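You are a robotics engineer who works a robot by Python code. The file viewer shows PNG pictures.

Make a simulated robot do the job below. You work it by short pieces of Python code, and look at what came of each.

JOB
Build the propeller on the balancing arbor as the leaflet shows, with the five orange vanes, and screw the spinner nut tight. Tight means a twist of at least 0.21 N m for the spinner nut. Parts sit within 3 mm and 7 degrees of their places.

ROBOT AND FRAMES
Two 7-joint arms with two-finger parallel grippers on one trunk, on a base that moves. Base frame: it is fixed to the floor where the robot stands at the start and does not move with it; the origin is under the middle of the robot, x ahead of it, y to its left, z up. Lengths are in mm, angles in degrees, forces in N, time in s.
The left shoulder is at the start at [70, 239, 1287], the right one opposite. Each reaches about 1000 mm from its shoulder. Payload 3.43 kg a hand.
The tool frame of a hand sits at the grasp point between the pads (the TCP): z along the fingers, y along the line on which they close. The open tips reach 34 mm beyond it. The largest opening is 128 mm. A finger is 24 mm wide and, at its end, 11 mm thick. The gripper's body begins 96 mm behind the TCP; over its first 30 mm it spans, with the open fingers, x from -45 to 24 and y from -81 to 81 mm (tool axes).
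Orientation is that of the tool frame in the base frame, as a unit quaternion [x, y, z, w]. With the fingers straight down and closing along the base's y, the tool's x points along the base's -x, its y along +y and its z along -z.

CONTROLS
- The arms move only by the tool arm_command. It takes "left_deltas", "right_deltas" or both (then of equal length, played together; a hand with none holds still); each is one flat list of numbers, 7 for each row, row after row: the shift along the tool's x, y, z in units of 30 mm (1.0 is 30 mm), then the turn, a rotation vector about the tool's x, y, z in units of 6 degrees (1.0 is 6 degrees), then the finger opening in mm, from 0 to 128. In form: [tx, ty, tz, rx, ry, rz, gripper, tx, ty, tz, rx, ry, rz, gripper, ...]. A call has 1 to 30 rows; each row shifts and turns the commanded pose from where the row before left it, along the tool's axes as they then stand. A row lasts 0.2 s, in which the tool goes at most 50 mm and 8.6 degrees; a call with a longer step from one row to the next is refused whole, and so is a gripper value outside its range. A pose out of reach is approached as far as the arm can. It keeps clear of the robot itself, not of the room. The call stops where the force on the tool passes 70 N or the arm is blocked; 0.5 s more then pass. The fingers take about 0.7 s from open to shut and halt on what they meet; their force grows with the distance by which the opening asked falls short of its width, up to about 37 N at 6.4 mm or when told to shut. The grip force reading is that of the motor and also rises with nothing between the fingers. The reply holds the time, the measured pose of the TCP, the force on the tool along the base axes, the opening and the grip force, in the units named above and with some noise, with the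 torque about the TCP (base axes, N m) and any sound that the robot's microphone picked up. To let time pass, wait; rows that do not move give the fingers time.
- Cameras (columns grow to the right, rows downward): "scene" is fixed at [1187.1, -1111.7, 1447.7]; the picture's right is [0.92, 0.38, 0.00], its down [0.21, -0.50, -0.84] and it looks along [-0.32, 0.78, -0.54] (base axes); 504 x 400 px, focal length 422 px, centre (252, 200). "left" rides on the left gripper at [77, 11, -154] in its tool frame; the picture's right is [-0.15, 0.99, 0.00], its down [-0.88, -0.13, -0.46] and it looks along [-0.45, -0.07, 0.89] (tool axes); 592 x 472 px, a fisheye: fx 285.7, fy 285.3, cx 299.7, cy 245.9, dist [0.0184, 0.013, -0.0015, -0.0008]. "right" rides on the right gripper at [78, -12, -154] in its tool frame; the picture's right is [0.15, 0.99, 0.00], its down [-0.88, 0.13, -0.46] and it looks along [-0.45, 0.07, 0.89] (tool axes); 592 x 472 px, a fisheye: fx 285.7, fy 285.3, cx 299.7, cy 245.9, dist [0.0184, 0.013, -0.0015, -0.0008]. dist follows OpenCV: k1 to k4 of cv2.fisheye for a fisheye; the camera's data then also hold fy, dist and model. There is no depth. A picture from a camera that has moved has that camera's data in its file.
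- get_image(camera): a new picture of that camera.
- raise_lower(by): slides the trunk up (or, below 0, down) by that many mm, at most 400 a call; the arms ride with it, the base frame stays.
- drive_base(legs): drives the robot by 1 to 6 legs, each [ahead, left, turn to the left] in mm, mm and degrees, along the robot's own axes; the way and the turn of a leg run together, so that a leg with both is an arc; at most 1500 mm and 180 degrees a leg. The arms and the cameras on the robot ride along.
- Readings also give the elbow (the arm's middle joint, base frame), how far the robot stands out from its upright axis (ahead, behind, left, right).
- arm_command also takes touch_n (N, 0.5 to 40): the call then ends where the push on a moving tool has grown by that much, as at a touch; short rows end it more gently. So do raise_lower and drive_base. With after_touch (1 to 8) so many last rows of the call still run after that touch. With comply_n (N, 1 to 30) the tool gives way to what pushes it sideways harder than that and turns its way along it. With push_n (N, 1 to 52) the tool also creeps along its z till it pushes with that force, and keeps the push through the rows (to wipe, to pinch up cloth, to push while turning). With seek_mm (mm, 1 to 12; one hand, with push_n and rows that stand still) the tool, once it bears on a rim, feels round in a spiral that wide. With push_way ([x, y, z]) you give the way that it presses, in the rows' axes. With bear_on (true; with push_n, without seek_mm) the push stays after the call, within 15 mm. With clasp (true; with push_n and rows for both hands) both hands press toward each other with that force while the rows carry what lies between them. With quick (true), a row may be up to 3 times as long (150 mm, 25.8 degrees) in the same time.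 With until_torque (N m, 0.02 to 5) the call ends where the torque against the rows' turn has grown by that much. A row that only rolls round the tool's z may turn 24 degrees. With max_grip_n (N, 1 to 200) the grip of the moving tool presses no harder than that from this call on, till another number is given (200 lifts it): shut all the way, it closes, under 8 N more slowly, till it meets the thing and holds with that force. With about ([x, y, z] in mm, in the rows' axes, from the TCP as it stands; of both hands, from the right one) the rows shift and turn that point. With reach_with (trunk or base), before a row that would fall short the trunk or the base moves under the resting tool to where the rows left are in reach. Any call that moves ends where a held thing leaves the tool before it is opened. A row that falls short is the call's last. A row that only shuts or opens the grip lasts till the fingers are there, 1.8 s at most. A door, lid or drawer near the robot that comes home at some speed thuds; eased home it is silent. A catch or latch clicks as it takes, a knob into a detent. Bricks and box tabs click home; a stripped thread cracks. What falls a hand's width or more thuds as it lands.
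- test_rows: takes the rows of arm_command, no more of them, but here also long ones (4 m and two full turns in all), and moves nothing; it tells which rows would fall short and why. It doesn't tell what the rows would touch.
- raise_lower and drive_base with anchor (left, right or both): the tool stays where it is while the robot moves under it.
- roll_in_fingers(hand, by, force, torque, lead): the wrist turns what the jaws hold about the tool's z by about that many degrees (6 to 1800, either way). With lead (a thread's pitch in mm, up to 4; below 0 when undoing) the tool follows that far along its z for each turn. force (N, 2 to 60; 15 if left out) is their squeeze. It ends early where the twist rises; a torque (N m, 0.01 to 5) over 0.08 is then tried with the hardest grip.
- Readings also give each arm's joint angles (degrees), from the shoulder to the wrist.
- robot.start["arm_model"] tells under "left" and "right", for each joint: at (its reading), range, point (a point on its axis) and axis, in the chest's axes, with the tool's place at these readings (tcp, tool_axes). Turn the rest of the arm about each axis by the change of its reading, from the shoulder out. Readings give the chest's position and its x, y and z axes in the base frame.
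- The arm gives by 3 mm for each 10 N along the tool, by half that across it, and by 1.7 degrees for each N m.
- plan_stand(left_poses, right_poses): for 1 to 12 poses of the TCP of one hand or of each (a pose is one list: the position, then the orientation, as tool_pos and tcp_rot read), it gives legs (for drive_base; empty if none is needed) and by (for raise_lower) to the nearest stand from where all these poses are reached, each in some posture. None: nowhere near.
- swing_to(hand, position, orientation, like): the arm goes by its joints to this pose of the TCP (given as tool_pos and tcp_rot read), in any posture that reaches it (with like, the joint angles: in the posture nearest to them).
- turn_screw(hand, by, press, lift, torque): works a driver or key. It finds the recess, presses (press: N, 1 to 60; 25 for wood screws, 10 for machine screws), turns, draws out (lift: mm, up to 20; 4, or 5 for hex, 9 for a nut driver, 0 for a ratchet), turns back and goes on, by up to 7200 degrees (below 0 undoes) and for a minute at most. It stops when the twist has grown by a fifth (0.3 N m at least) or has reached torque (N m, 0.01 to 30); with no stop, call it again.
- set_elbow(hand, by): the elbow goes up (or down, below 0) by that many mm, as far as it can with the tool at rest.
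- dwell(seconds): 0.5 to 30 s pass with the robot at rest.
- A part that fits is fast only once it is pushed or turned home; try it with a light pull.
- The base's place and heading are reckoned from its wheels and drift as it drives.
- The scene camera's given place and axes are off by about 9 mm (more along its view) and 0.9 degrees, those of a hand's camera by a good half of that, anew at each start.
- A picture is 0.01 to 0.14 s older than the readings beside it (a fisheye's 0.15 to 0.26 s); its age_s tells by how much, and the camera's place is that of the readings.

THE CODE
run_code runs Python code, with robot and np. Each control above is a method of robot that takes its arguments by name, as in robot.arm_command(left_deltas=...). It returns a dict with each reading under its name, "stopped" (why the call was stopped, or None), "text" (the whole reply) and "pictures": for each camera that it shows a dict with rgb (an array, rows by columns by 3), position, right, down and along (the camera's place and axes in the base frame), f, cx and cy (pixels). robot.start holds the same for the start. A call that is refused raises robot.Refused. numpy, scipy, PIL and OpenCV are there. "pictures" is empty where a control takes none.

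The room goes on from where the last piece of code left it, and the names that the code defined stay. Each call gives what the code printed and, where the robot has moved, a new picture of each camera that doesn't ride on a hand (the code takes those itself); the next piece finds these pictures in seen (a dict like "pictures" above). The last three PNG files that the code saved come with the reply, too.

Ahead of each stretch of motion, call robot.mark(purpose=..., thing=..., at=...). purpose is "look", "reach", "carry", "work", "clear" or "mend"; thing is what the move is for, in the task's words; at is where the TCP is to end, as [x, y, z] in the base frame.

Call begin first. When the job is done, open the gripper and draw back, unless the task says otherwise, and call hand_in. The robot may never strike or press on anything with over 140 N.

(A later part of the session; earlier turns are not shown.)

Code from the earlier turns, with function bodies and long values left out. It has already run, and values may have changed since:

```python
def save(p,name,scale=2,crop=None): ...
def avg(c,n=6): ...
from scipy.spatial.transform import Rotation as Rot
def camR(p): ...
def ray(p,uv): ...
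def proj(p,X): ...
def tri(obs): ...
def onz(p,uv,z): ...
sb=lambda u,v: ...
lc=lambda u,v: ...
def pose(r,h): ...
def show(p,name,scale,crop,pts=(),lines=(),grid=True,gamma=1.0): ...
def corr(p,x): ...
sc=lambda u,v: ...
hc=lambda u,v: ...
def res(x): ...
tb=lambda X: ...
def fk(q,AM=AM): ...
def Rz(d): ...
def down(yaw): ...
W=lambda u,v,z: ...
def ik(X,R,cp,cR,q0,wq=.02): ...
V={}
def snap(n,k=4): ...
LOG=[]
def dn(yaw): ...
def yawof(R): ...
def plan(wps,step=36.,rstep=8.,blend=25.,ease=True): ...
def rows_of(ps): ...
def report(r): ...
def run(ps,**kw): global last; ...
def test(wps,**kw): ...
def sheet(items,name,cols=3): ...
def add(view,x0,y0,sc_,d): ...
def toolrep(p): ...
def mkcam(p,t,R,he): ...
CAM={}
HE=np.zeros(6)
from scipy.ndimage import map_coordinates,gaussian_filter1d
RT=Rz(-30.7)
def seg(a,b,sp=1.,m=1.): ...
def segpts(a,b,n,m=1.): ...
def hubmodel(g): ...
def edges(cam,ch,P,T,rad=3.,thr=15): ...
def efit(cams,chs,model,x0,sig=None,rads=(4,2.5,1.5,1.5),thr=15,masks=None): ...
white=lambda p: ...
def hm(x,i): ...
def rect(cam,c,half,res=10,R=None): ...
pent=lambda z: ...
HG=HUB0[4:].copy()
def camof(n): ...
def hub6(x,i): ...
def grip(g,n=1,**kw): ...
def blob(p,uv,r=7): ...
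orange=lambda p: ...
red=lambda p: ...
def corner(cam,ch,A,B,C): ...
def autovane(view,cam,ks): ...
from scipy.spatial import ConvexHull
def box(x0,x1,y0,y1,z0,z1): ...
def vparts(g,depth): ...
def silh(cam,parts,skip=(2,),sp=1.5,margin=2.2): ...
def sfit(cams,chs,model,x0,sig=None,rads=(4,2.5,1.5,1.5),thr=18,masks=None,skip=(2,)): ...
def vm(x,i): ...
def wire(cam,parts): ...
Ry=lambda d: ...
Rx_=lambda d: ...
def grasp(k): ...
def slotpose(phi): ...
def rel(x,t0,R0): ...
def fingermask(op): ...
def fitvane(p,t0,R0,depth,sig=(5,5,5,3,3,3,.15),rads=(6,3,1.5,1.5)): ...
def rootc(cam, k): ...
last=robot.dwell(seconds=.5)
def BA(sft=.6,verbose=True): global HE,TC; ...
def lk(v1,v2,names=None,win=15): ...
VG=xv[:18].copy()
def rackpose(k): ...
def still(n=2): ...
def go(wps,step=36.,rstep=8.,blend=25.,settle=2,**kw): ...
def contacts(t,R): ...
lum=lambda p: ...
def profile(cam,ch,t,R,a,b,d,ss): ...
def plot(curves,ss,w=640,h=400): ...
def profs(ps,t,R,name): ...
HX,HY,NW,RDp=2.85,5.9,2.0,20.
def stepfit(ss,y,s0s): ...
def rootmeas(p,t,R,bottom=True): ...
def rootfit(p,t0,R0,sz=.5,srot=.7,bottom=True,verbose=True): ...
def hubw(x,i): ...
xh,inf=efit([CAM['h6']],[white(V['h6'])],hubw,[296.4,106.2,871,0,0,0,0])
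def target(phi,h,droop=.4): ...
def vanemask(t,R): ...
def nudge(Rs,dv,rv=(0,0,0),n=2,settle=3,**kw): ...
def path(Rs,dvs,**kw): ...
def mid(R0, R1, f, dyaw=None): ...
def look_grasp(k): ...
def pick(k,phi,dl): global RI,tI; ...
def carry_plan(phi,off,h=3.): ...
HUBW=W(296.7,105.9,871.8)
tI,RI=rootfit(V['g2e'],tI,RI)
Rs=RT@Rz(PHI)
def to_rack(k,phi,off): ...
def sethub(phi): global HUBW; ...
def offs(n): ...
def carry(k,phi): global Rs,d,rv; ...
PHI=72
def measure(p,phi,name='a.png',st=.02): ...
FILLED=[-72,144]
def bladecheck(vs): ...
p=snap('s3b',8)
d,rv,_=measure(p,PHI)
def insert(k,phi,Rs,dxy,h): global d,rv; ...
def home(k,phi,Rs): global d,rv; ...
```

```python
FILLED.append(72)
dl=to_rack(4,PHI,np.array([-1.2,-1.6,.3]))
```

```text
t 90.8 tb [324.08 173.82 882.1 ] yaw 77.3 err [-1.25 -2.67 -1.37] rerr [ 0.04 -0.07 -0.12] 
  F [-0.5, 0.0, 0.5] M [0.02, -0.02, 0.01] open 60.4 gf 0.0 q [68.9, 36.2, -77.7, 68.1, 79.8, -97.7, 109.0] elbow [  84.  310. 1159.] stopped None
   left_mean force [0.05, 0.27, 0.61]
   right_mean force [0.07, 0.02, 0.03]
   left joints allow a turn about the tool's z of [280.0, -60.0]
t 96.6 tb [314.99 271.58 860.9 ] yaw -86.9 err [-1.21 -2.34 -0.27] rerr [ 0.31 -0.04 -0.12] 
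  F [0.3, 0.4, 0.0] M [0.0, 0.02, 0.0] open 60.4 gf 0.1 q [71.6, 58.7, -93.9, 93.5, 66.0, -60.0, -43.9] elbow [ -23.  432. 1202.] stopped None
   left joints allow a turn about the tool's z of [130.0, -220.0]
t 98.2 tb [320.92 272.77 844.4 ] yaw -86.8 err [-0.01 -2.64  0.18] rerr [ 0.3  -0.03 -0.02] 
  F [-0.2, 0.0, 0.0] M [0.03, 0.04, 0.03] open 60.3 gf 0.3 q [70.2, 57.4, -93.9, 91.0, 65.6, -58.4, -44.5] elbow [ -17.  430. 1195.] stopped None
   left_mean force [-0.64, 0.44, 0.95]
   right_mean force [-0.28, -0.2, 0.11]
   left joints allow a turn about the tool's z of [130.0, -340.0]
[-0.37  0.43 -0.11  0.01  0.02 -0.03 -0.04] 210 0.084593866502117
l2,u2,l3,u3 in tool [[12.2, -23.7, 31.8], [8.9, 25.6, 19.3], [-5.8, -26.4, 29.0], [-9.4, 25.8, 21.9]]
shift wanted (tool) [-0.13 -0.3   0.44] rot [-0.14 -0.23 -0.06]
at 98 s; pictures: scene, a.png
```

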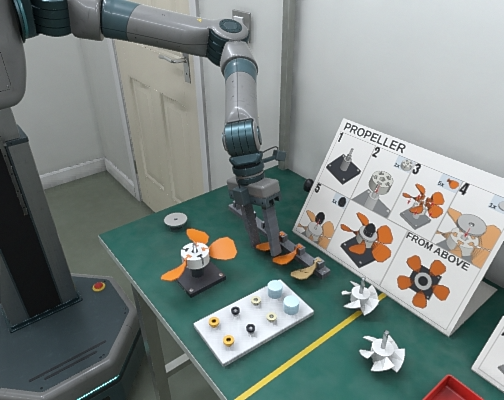

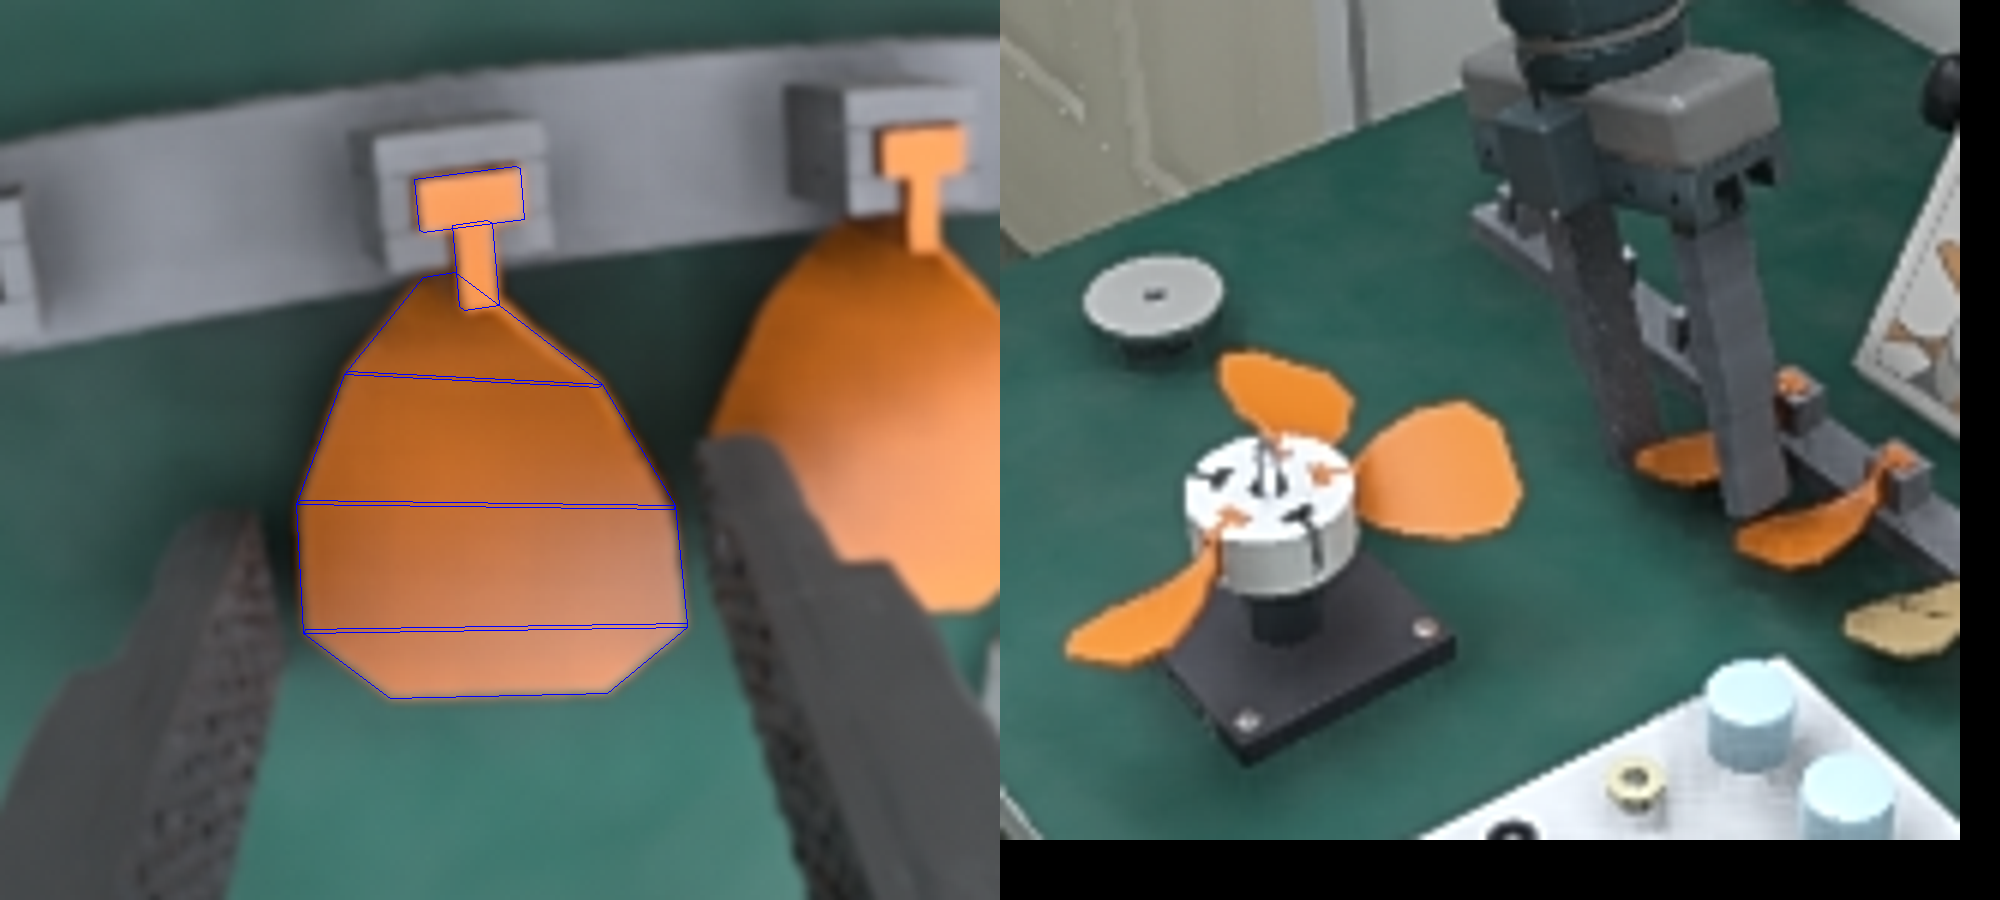

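```python
PHI=-144
pick(4,PHI,[0,0,0])
if not last['stopped'] and 48<last['left_opening']<52 and np.linalg.norm(tI-[52.7,6.6,14.4])<3:
    carry(4,PHI);bladecheck(['g4e','s4a'])
```

```text
t 99.5 tb [320.92 273.35 844.2 ] yaw -86.7 err [ 0.29 -2.14 -0.02] rerr [-0.   -0.21  0.01] 
  F [1.4, 0.7, 0.1] M [0.01, -0.01, -0.02] open 50.1 gf 29.1 q [70.0, 57.7, -93.8, 91.2, 65.5, -58.0, -44.5] elbow [ -22.  428. 1196.] stopped None
   left_mean force [0.24, 0.91, 0.1]
   right_mean force [-0.03, 0.13, -0.09]
   left joints allow a turn about the tool's z of [130.0, -340.0]
[-0.27 -0.28 -0.01  0.04 -0.42  0.86  0.05]
t 101.5 tb [320.78 272.8  870.9 ] yaw -86.7 err [-0.11 -2.54 -1.32] rerr [ 0.05 -0.05 -0.05] 
  F [0.3, 1.2, -0.7] M [0.0, -0.03, 0.01] open 50.1 gf 29.4 q [72.1, 58.9, -92.8, 93.5, 66.8, -61.0, -44.7] elbow [ -25.  432. 1208.] stopped None
   left joints allow a turn about the tool's z of [130.0, -220.0]
rootfit [-0.2  -0.07  0.25  1.42 -0.21 -0.56 -0.17] res px [ 0.02 -0.2  -0.3   0.14  0.3  -0.02  0.26 -0.01]
rootfit [-0.29 -0.22  0.87  1.76  0.03 -0.58 -0.21] res px [ 0.03 -0.13 -0.26  0.1   0.31 -0.15  0.15 -0.13]
[51.38  6.12 14.58] [51.47  1.22 33.97]
off [-0.46 -2.46 -0.56]
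17 every row is in reach
t 105.0 tb [235.34  67.86 906.6 ] yaw -140.6 err [-0.8  -3.68 -0.89] rerr [ 0.04 -0.28 -0.09] 
  F [-1.1, -0.5, 0.6] M [0.01, 0.01, -0.01] open 50.1 gf 28.7 q [76.1, 51.1, -95.7, 113.5, 70.7, -64.8, -74.3] elbow [  27.  396. 1214.] stopped None
   left_mean force [-0.05, -0.01, -0.12]
   right_mean force [-0.42, -0.35, -0.38]
   left joints allow a turn about the tool's z of [100.0, -270.0]
rootfit [-0.12 -0.11  0.02 -0.03 -0.11  0.12 -0.23] res px [ 0.04 -0.01 -0.1  -0.14  0.29]
hub [296.51 105.9  870.88  -0.09  -0.    -0.    -0.16  -0.27] 229 0.11 
 root bottom in slot frame [0.75 0.26 3.44] top [ 0.99  0.26 23.44] rot [-0.02  0.71  0.12]
g4e [ 0.09 -0.41 -0.   -0.   -0.    0.5  -0.23]
s4a [ 0.07 -0.28 -0.   -0.   -0.    0.29 -0.31]
at 105 s; pictures: scene, a.png, b.png
```

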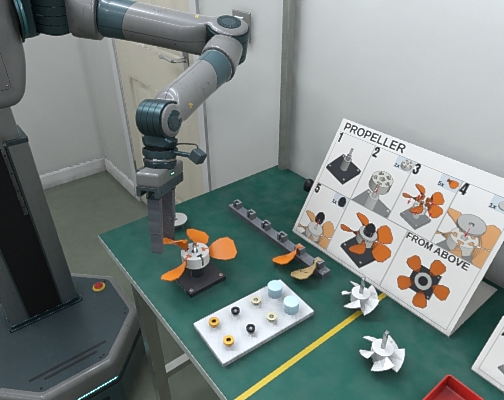

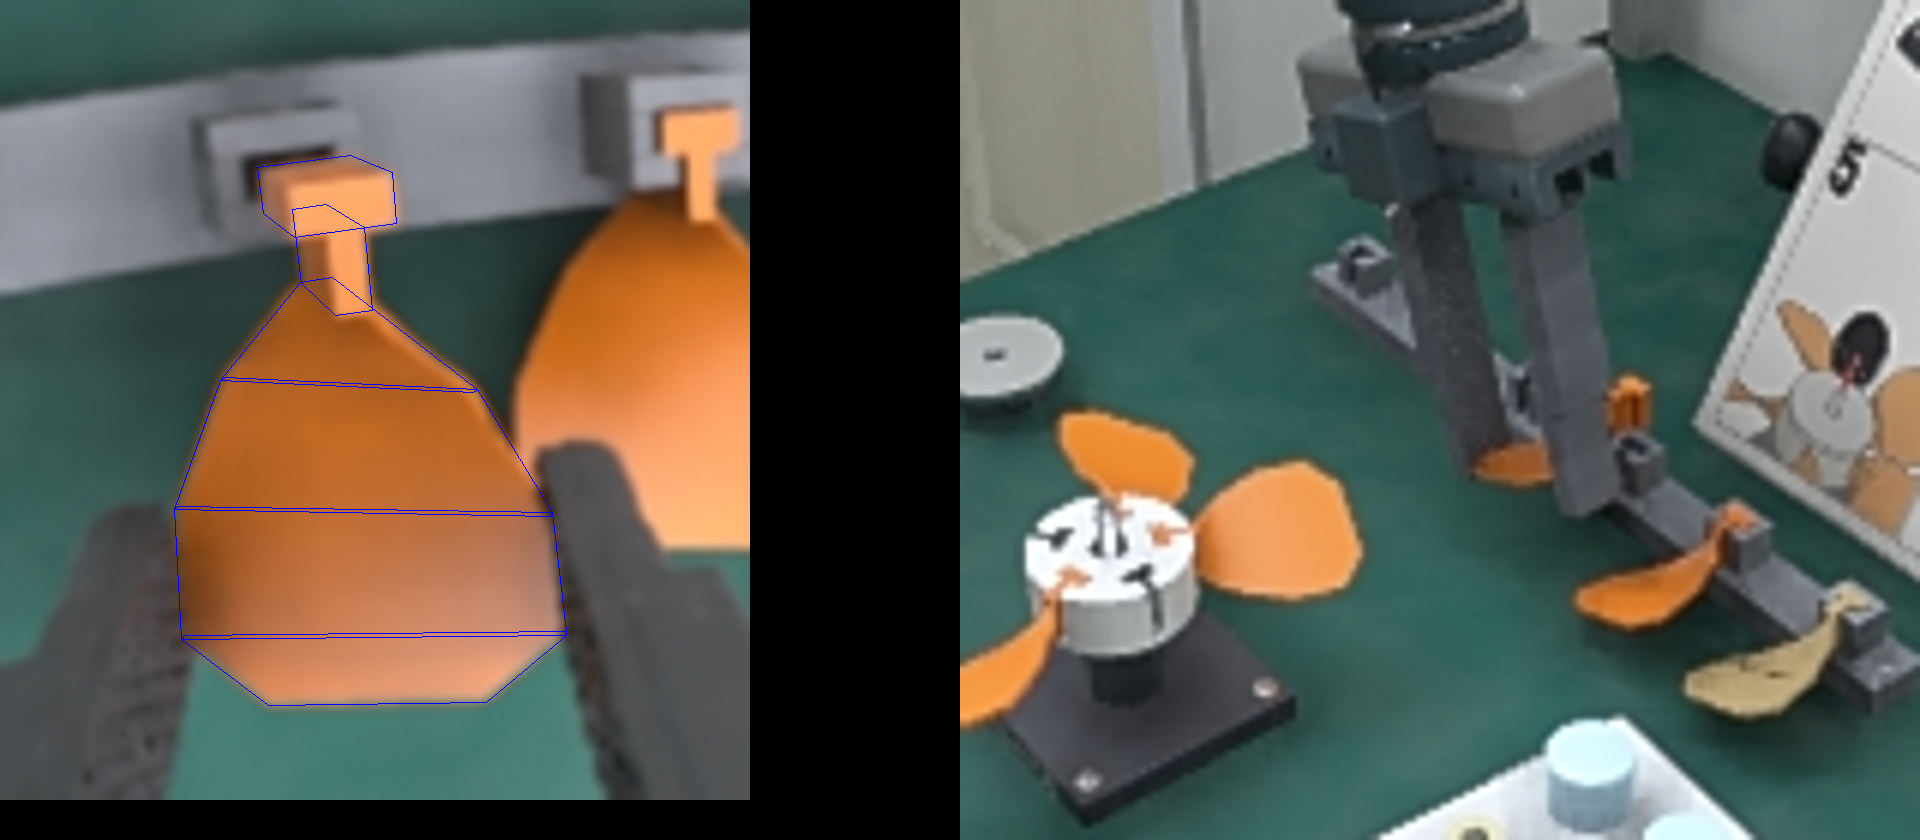

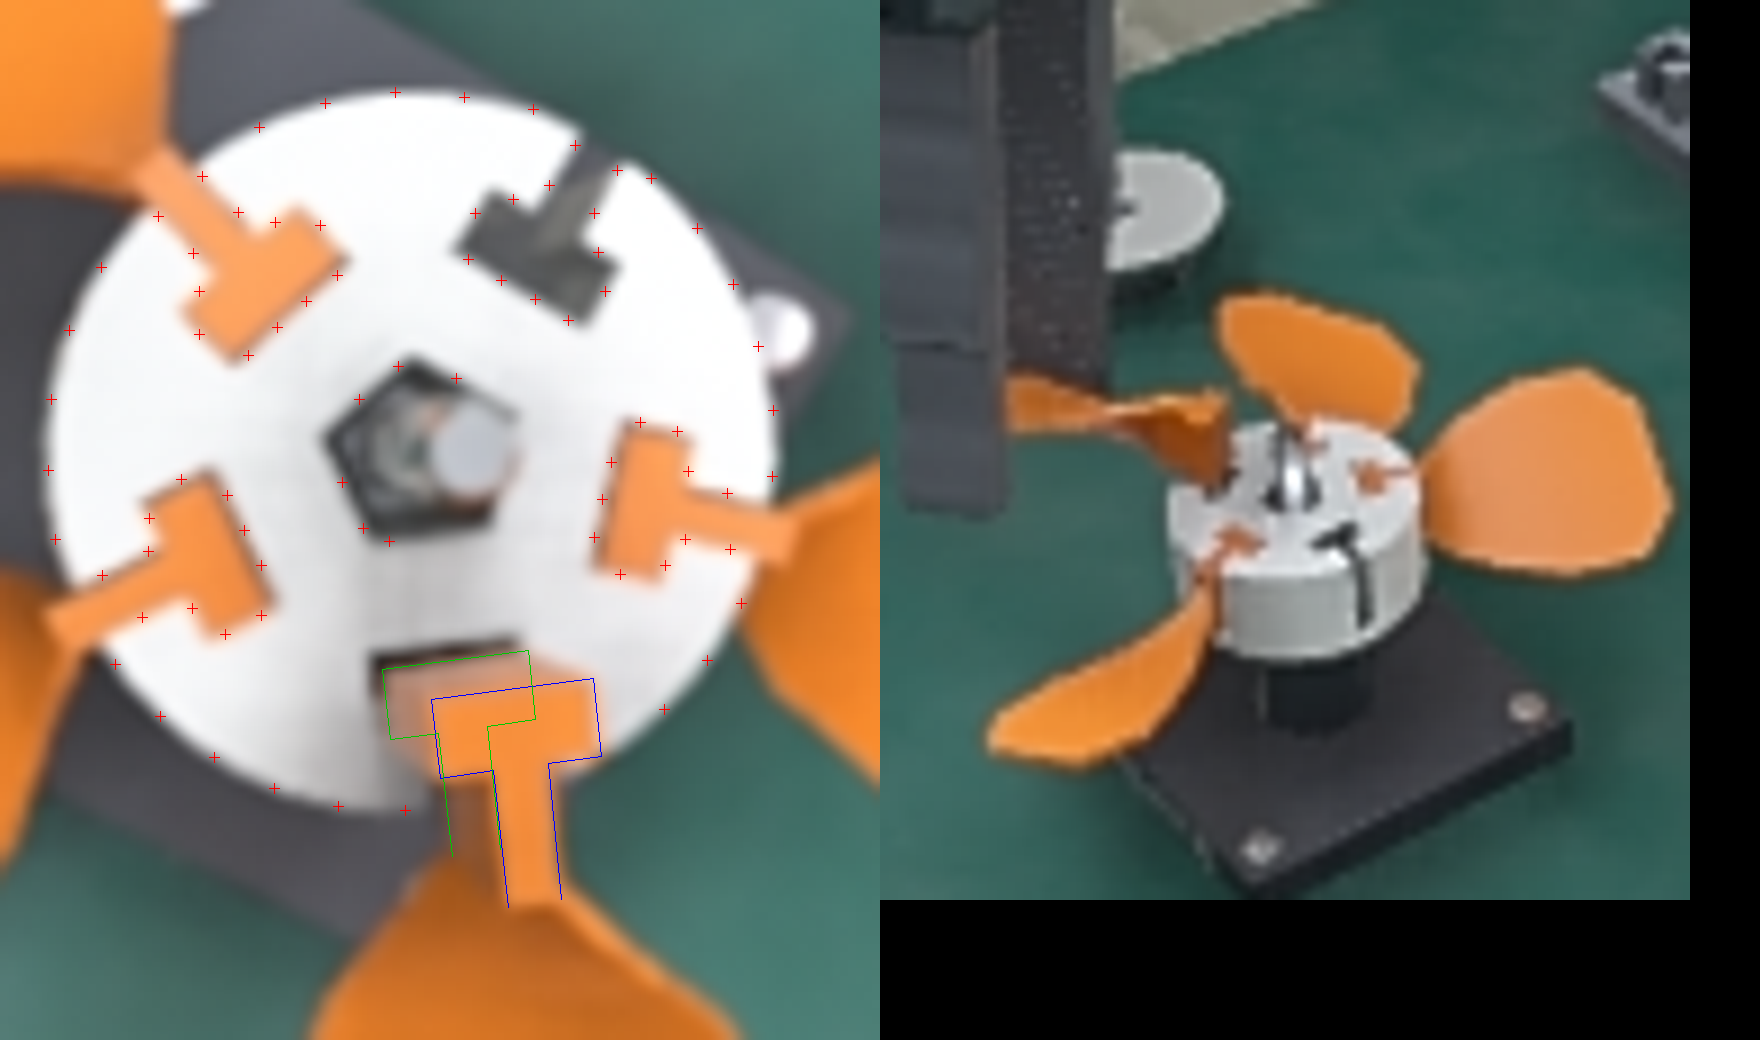

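```python
def fit_in(k,phi):
    global d,rv
    r=nudge(Rs,[-d[0],-d[1],-(d[2]-1)],n=1,settle=2)
    p=snap('s%db'%k,8);d,rv,_=measure(p,phi)
    if abs(d[:2]).max()<1.4 and d[2]>0: return insert(k,phi,Rs,list(-.65*d[:2]),d[2])
    print('CHECK')
fit_in(4,PHI)
```

```text
t 105.8 tb [235.46  68.05 904.  ] yaw -140.6 err [-1.32 -3.9  -1.05] rerr [ 0.04 -0.28 -0.09] 
  F [-0.4, -0.8, -0.3] M [-0.01, -0.02, -0.02] open 50.1 gf 29.1 q [75.8, 51.1, -95.8, 113.3, 70.4, -64.5, -74.4] elbow [  23.  395. 1211.] stopped None
   left_mean force [-0.16, 0.02, -0.07]
   right_mean force [0.13, -0.32, -0.16]
   left joints allow a turn about the tool's z of [100.0, -280.0]
hub [295.62 105.79 871.96  -0.14  -0.    -0.    -0.15  -0.28] 228 0.15 
 root bottom in slot frame [ 0.18  0.13 -0.  ] top [ 0.42  0.15 19.99] rot [-0.05  0.69  0.17]
CHECK
at 106 s; pictures: scene, a.png
```

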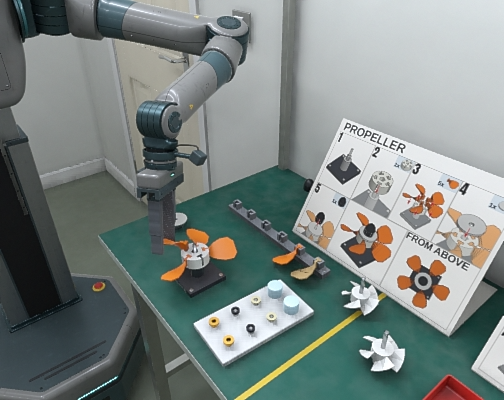

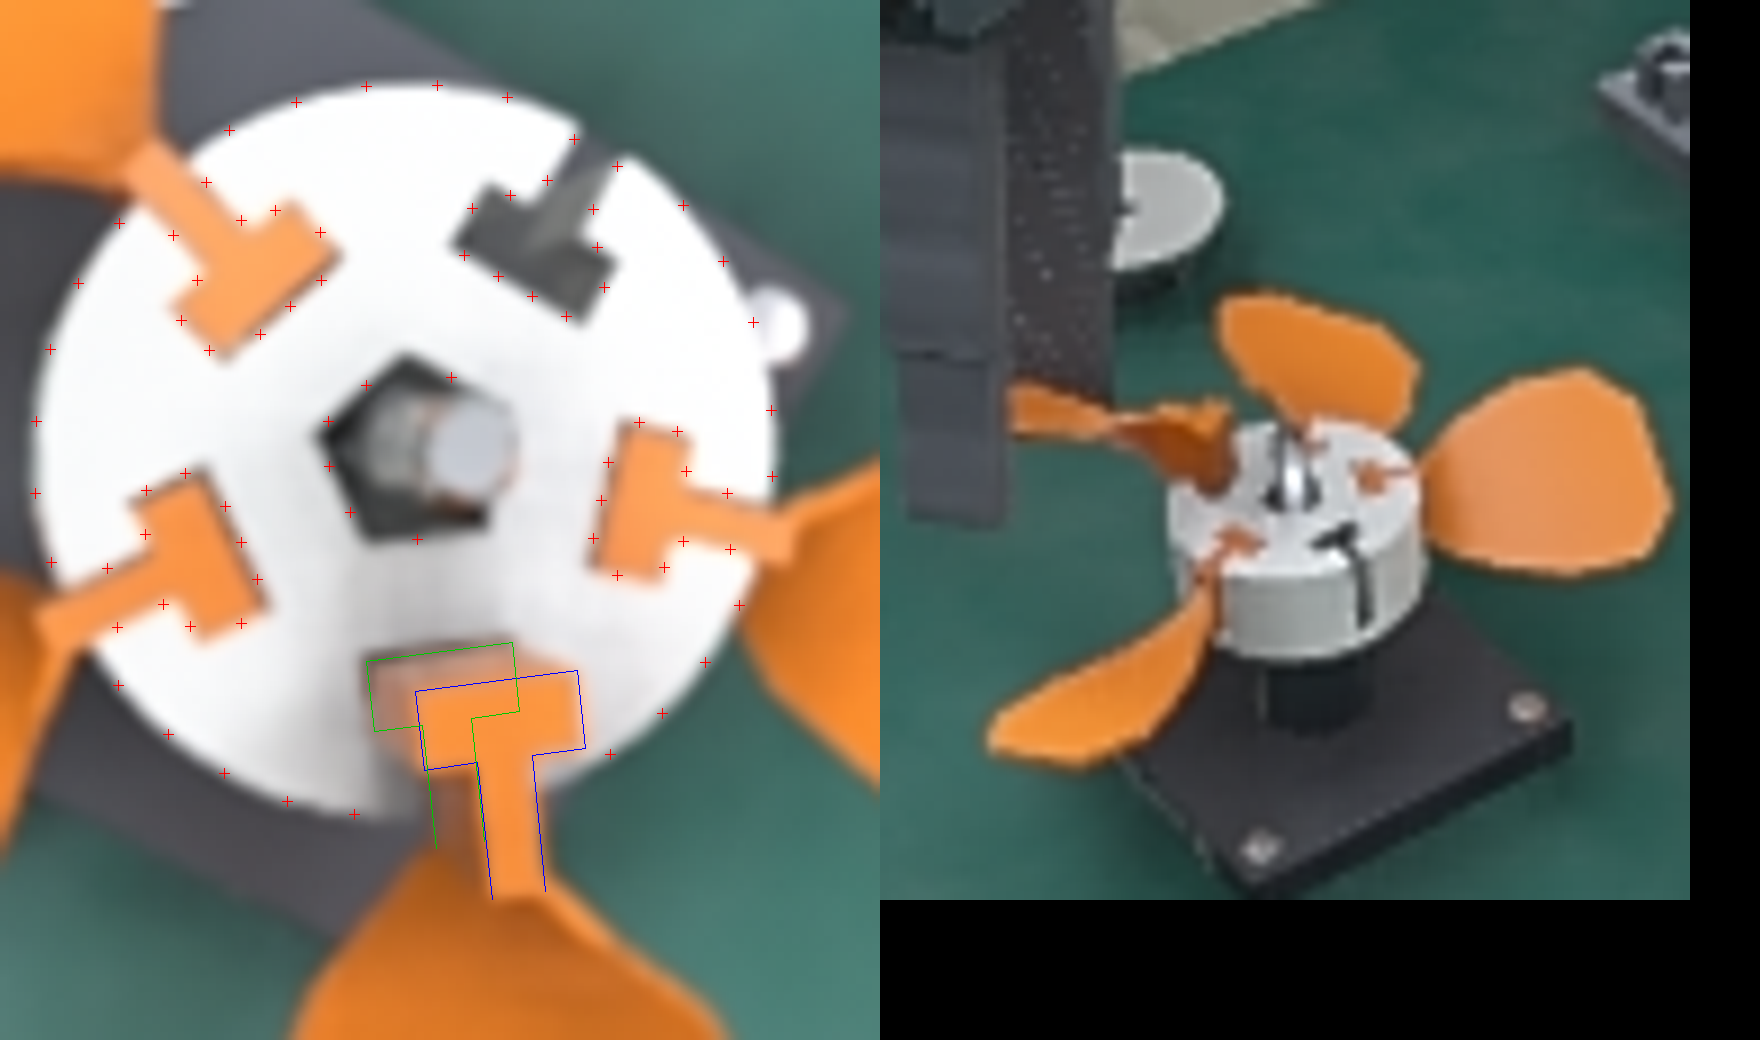

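```python
insert(4,PHI,Rs,[-.15,-.1],.4)
```

```text
t 107.4 tb [235.54  68.1  900.3 ] yaw -140.4 err [-1.36 -4.02 -1.35] rerr [ 0.04 -0.26  0.02] 
  F [-0.6, -0.1, 1.4] M [0.0, 0.0, 0.0] open 50.1 gf 29.0 q [75.5, 51.0, -95.9, 113.0, 70.2, -64.2, -74.5] elbow [  24.  392. 1208.] stopped None
   left joints allow a turn about the tool's z of [100.0, -280.0]
hub [296.14 105.06 871.08   0.21  -0.    -0.    -0.18  -0.28] 231 0.16 
 root bottom in slot frame [-0.46 -0.34 -3.16] top [-0.22 -0.34 16.84] rot [-0.01  0.68 -0.12]
t 109.5 tb [235.15  68.56 884.9 ] yaw -140.6 err [-1.24 -3.23  0.29] rerr [-0.06 -0.4  -0.08] 
  F [-0.7, -0.4, 1.5] M [-0.05, -0.05, 0.04] open 50.1 gf 28.8 q [73.9, 50.6, -96.3, 112.0, 68.6, -63.0, -74.6] elbow [  24.  395. 1201.] stopped None
   left_mean force [0.03, 0.19, 0.97]
   right_mean force [-0.08, 0.02, -0.05]
   left joints allow a turn about the tool's z of [100.0, -280.0]
hub [296.5  105.24 872.3    0.19  -0.    -0.28  -0.21  -0.28] 228 0.14 
 root bottom in slot frame [ -0.13  -0.08 -19.84] top [ 0.07 -0.05  0.15] rot [-0.09  0.56 -0.13]
at 110 s; pictures: scene, a.png
```

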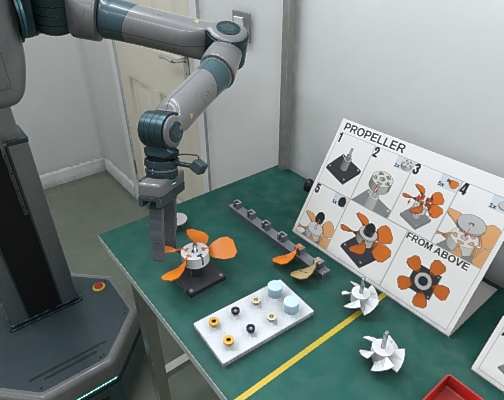

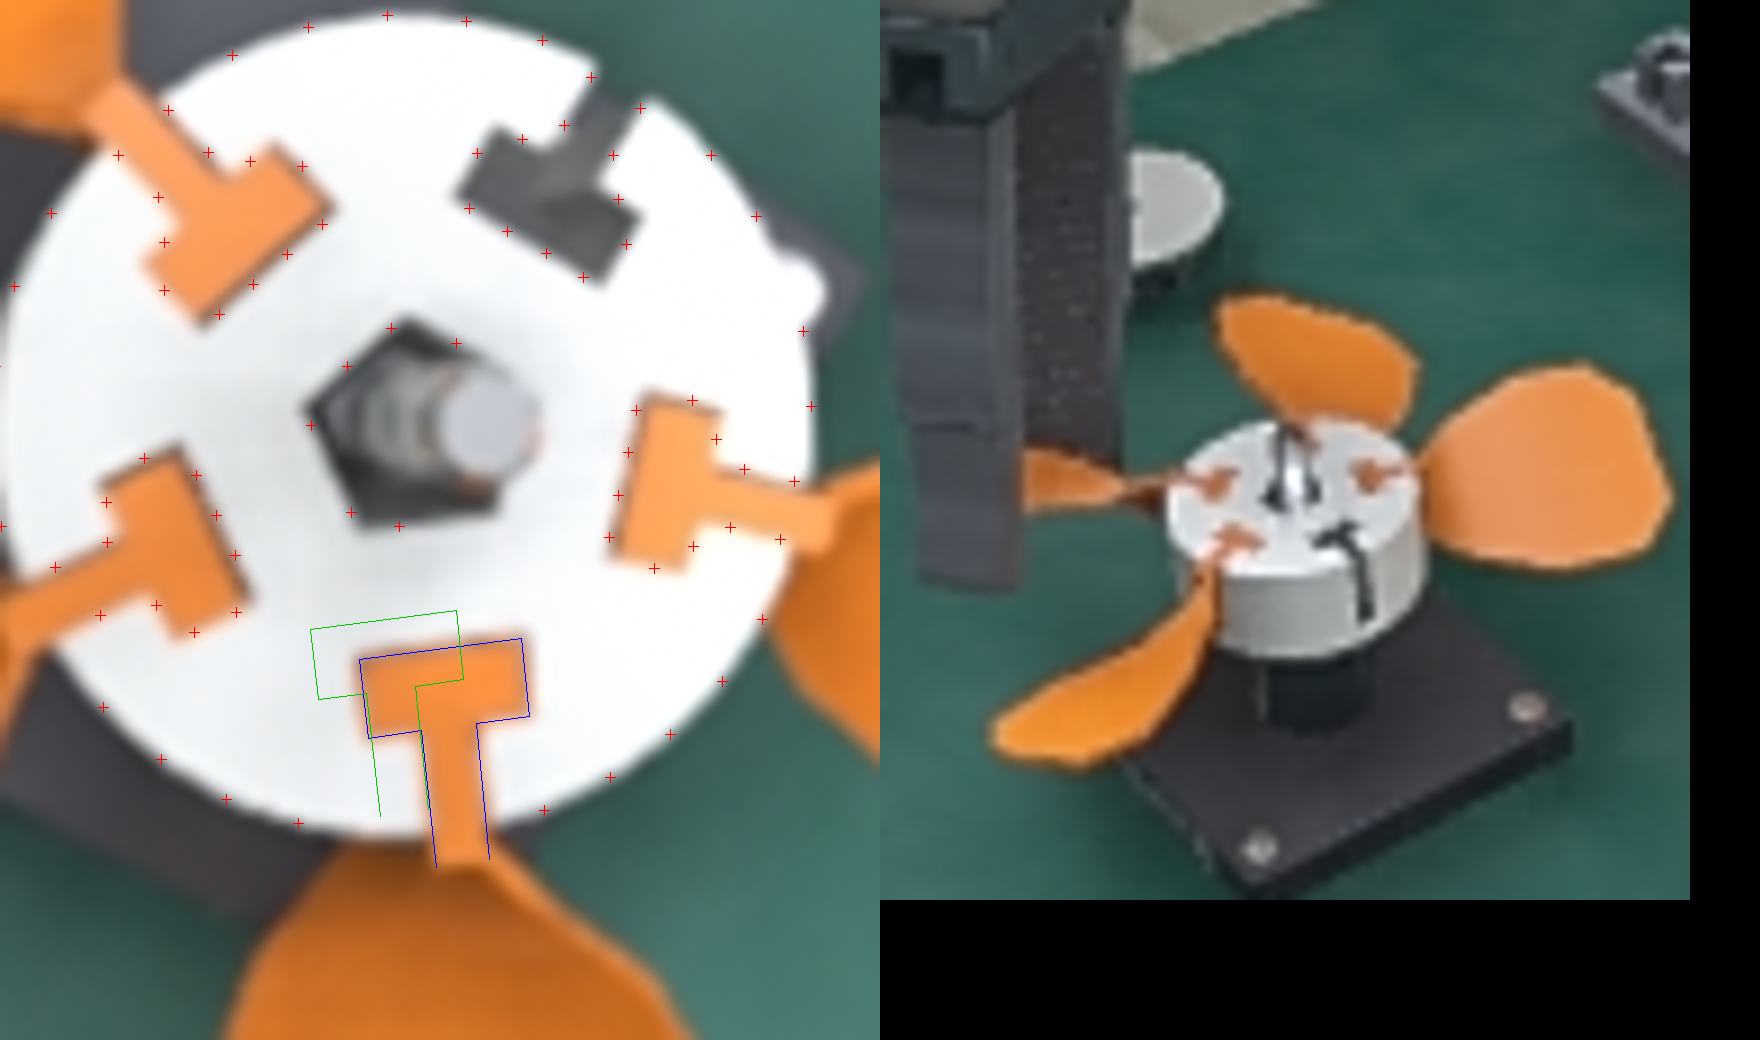

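```python
FILLED.append(-144)
dl=to_rack(5,PHI,np.array([-.5,-2.6,-.4]))
```

```text
t 110.1 tb [235.31  69.47 883.3 ] yaw -140.6 err [-0.64 -2.53 -1.31] rerr [ 0.05 -0.39 -0.08] 
  F [0.3, -0.2, -0.1] M [0.02, 0.03, 0.0] open 60.0 gf 0.0 q [73.8, 50.6, -96.3, 111.9, 68.6, -62.9, -74.6] elbow [  24.  395. 1201.] stopped None
   left_mean force [0.02, -0.23, 0.95]
   right_mean force [0.2, 0.34, -0.05]
   left joints allow a turn about the tool's z of [100.0, -280.0]
t 113.5 tb [375.38 271.73 859.9 ] yaw -86.9 err [ 0.2  -3.29 -1.97] rerr [ 0.33 -0.29 -0.1 ] 
  F [1.1, 0.0, -0.1] M [0.02, 0.0, 0.0] open 60.0 gf 0.0 q [72.8, 52.1, -92.9, 80.8, 70.6, -59.5, -51.4] elbow [  16.  401. 1199.] stopped None
   left joints allow a turn about the tool's z of [120.0, -230.0]
t 115.1 tb [378.81 272.61 844.7 ] yaw -86.9 err [-0.48 -2.56 -0.82] rerr [ 0.33 -0.29 -0.1 ] 
  F [-0.5, -0.1, 0.7] M [0.02, 0.02, 0.01] open 60.0 gf 0.2 q [71.5, 50.9, -92.8, 78.6, 70.4, -58.1, -52.1] elbow [  20.  397. 1190.] stopped None
   left_mean force [0.1, 0.05, -0.12]
   right_mean force [-0.23, -0.25, -0.03]
   left joints allow a turn about the tool's z of [120.0, -230.0]
[-0.34  0.52 -1.37  0.06  0.   -0.07  0.06] 193 0.0900829043046253
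l2,u2,l3,u3 in tool [[12.1, -22.2, 33.7], [8.9, 27.2, 21.3], [-6.0, -24.8, 30.9], [-9.4, 27.4, 23.9]]
shift wanted (tool) [-0.2   1.28  2.34] rot [-0.02 -0.35 -0.22]
at 115 s; pictures: scene, a.png
```

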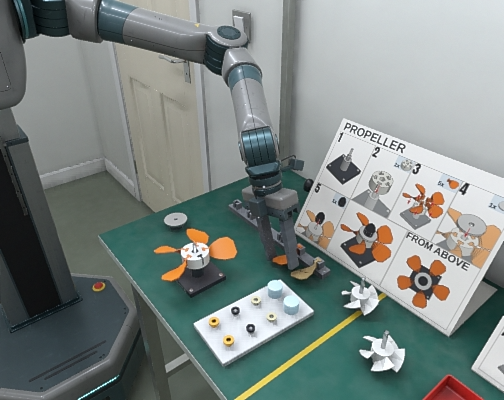

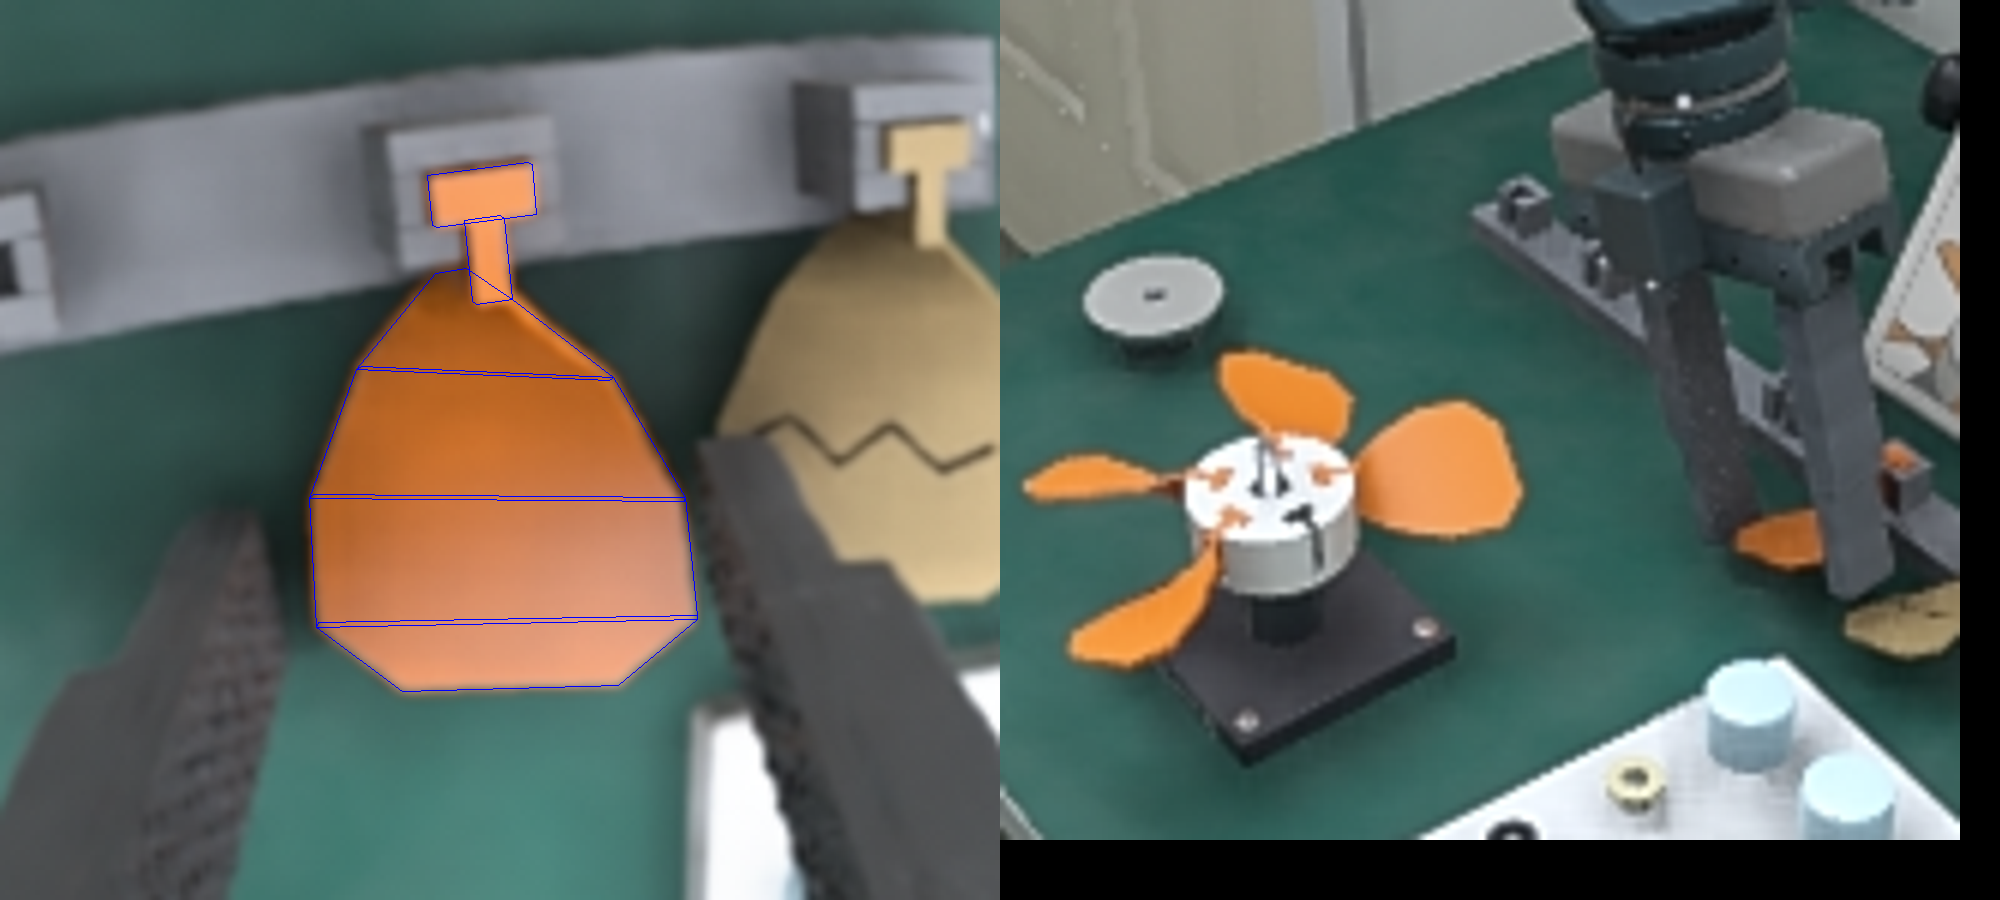

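```python
PHI=0
pick(5,PHI,[0,1.1,1.3])
if not last['stopped'] and 48<last['left_opening']<52 and np.linalg.norm(tI-[52.7,6.6,14.4])<3:
    carry(5,PHI);bladecheck(['g5e','s5a'])
```

```text
t 116.1 tb [378.76 271.53 845.2 ] yaw -86.8 err [-2.34 -2.82  0.62] rerr [-0.04 -0.12 -0.16] 
  F [0.9, 0.7, -0.5] M [0.0, -0.04, 0.03] open 50.3 gf 29.4 q [71.3, 50.9, -92.7, 78.3, 70.5, -57.7, -52.3] elbow [  20.  397. 1190.] stopped None
   left_mean force [-0.15, -0.13, 0.24]
   right_mean force [-0.18, -0.26, -0.26]
   left joints allow a turn about the tool's z of [120.0, -230.0]
[-0.12  0.06  0.02 -0.03 -0.03 -0.52  0.15]
t 118.4 tb [380.45 274.16 872.6 ] yaw -87.0 err [ 0.46 -1.42  0.02] rerr [ 0.14 -0.16 -0.29] 
  F [0.5, -0.5, -0.3] M [0.02, 0.01, 0.01] open 50.3 gf 29.6 q [73.3, 52.0, -91.7, 80.4, 71.3, -60.6, -52.3] elbow [  16.  403. 1201.] stopped None
   left joints allow a turn about the tool's z of [120.0, -230.0]
rootfit [-0.25 -0.12  0.49 -0.5  -0.29  0.04 -0.14] res px [ 0.01 -0.34 -0.1   0.27  0.25 -0.    0.14 -0.3 ]
rootfit [-0.39 -0.37  1.48 -0.53  0.04  0.14 -0.27] res px [ 0.04 -0.29 -0.09  0.19  0.22 -0.19  0.25 -0.25]
[51.89  7.1  15.42] [52.14  1.55 34.63]
off [-0.56 -2.53 -0.69]
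20 every row is in reach
t 123.2 tb [368.34  99.27 907.  ] yaw 4.0 err [-0.7  -3.06 -1.21] rerr [ 0.24 -0.51 -0.46] 
  F [-0.2, -0.3, 0.0] M [0.01, 0.0, -0.03] open 50.3 gf 28.8 q [75.0, 28.5, -87.0, 75.2, 67.4, -95.1, 51.9] elbow [ 116.  257. 1188.] stopped None
   left_mean force [-0.15, 0.0, -0.09]
   right_mean force [0.08, -0.01, -0.28]
   left joints allow a turn about the tool's z of [220.0, -130.0]
rootfit [-0.12 -0.14  0.04 -0.05  0.08  0.31 -0.27] res px [-0.   -0.28  0.   -0.02  0.37]
hub [296.13 107.38 871.43   0.3   -0.     0.    -0.09  -0.2 ] 227 0.15 
 root bottom in slot frame [ 0.82 -0.88  1.88] top [ 0.85 -1.01 21.88] rot [ 0.38  0.09 -0.55]
g5e [ 0.15 -0.48 -0.   -0.01 -0.    0.54 -0.24]
s5a [-0.12 -0.24 -0.   -0.   -0.    0.21 -0.4 ]
at 123 s; pictures: scene, a.png, b.png
```

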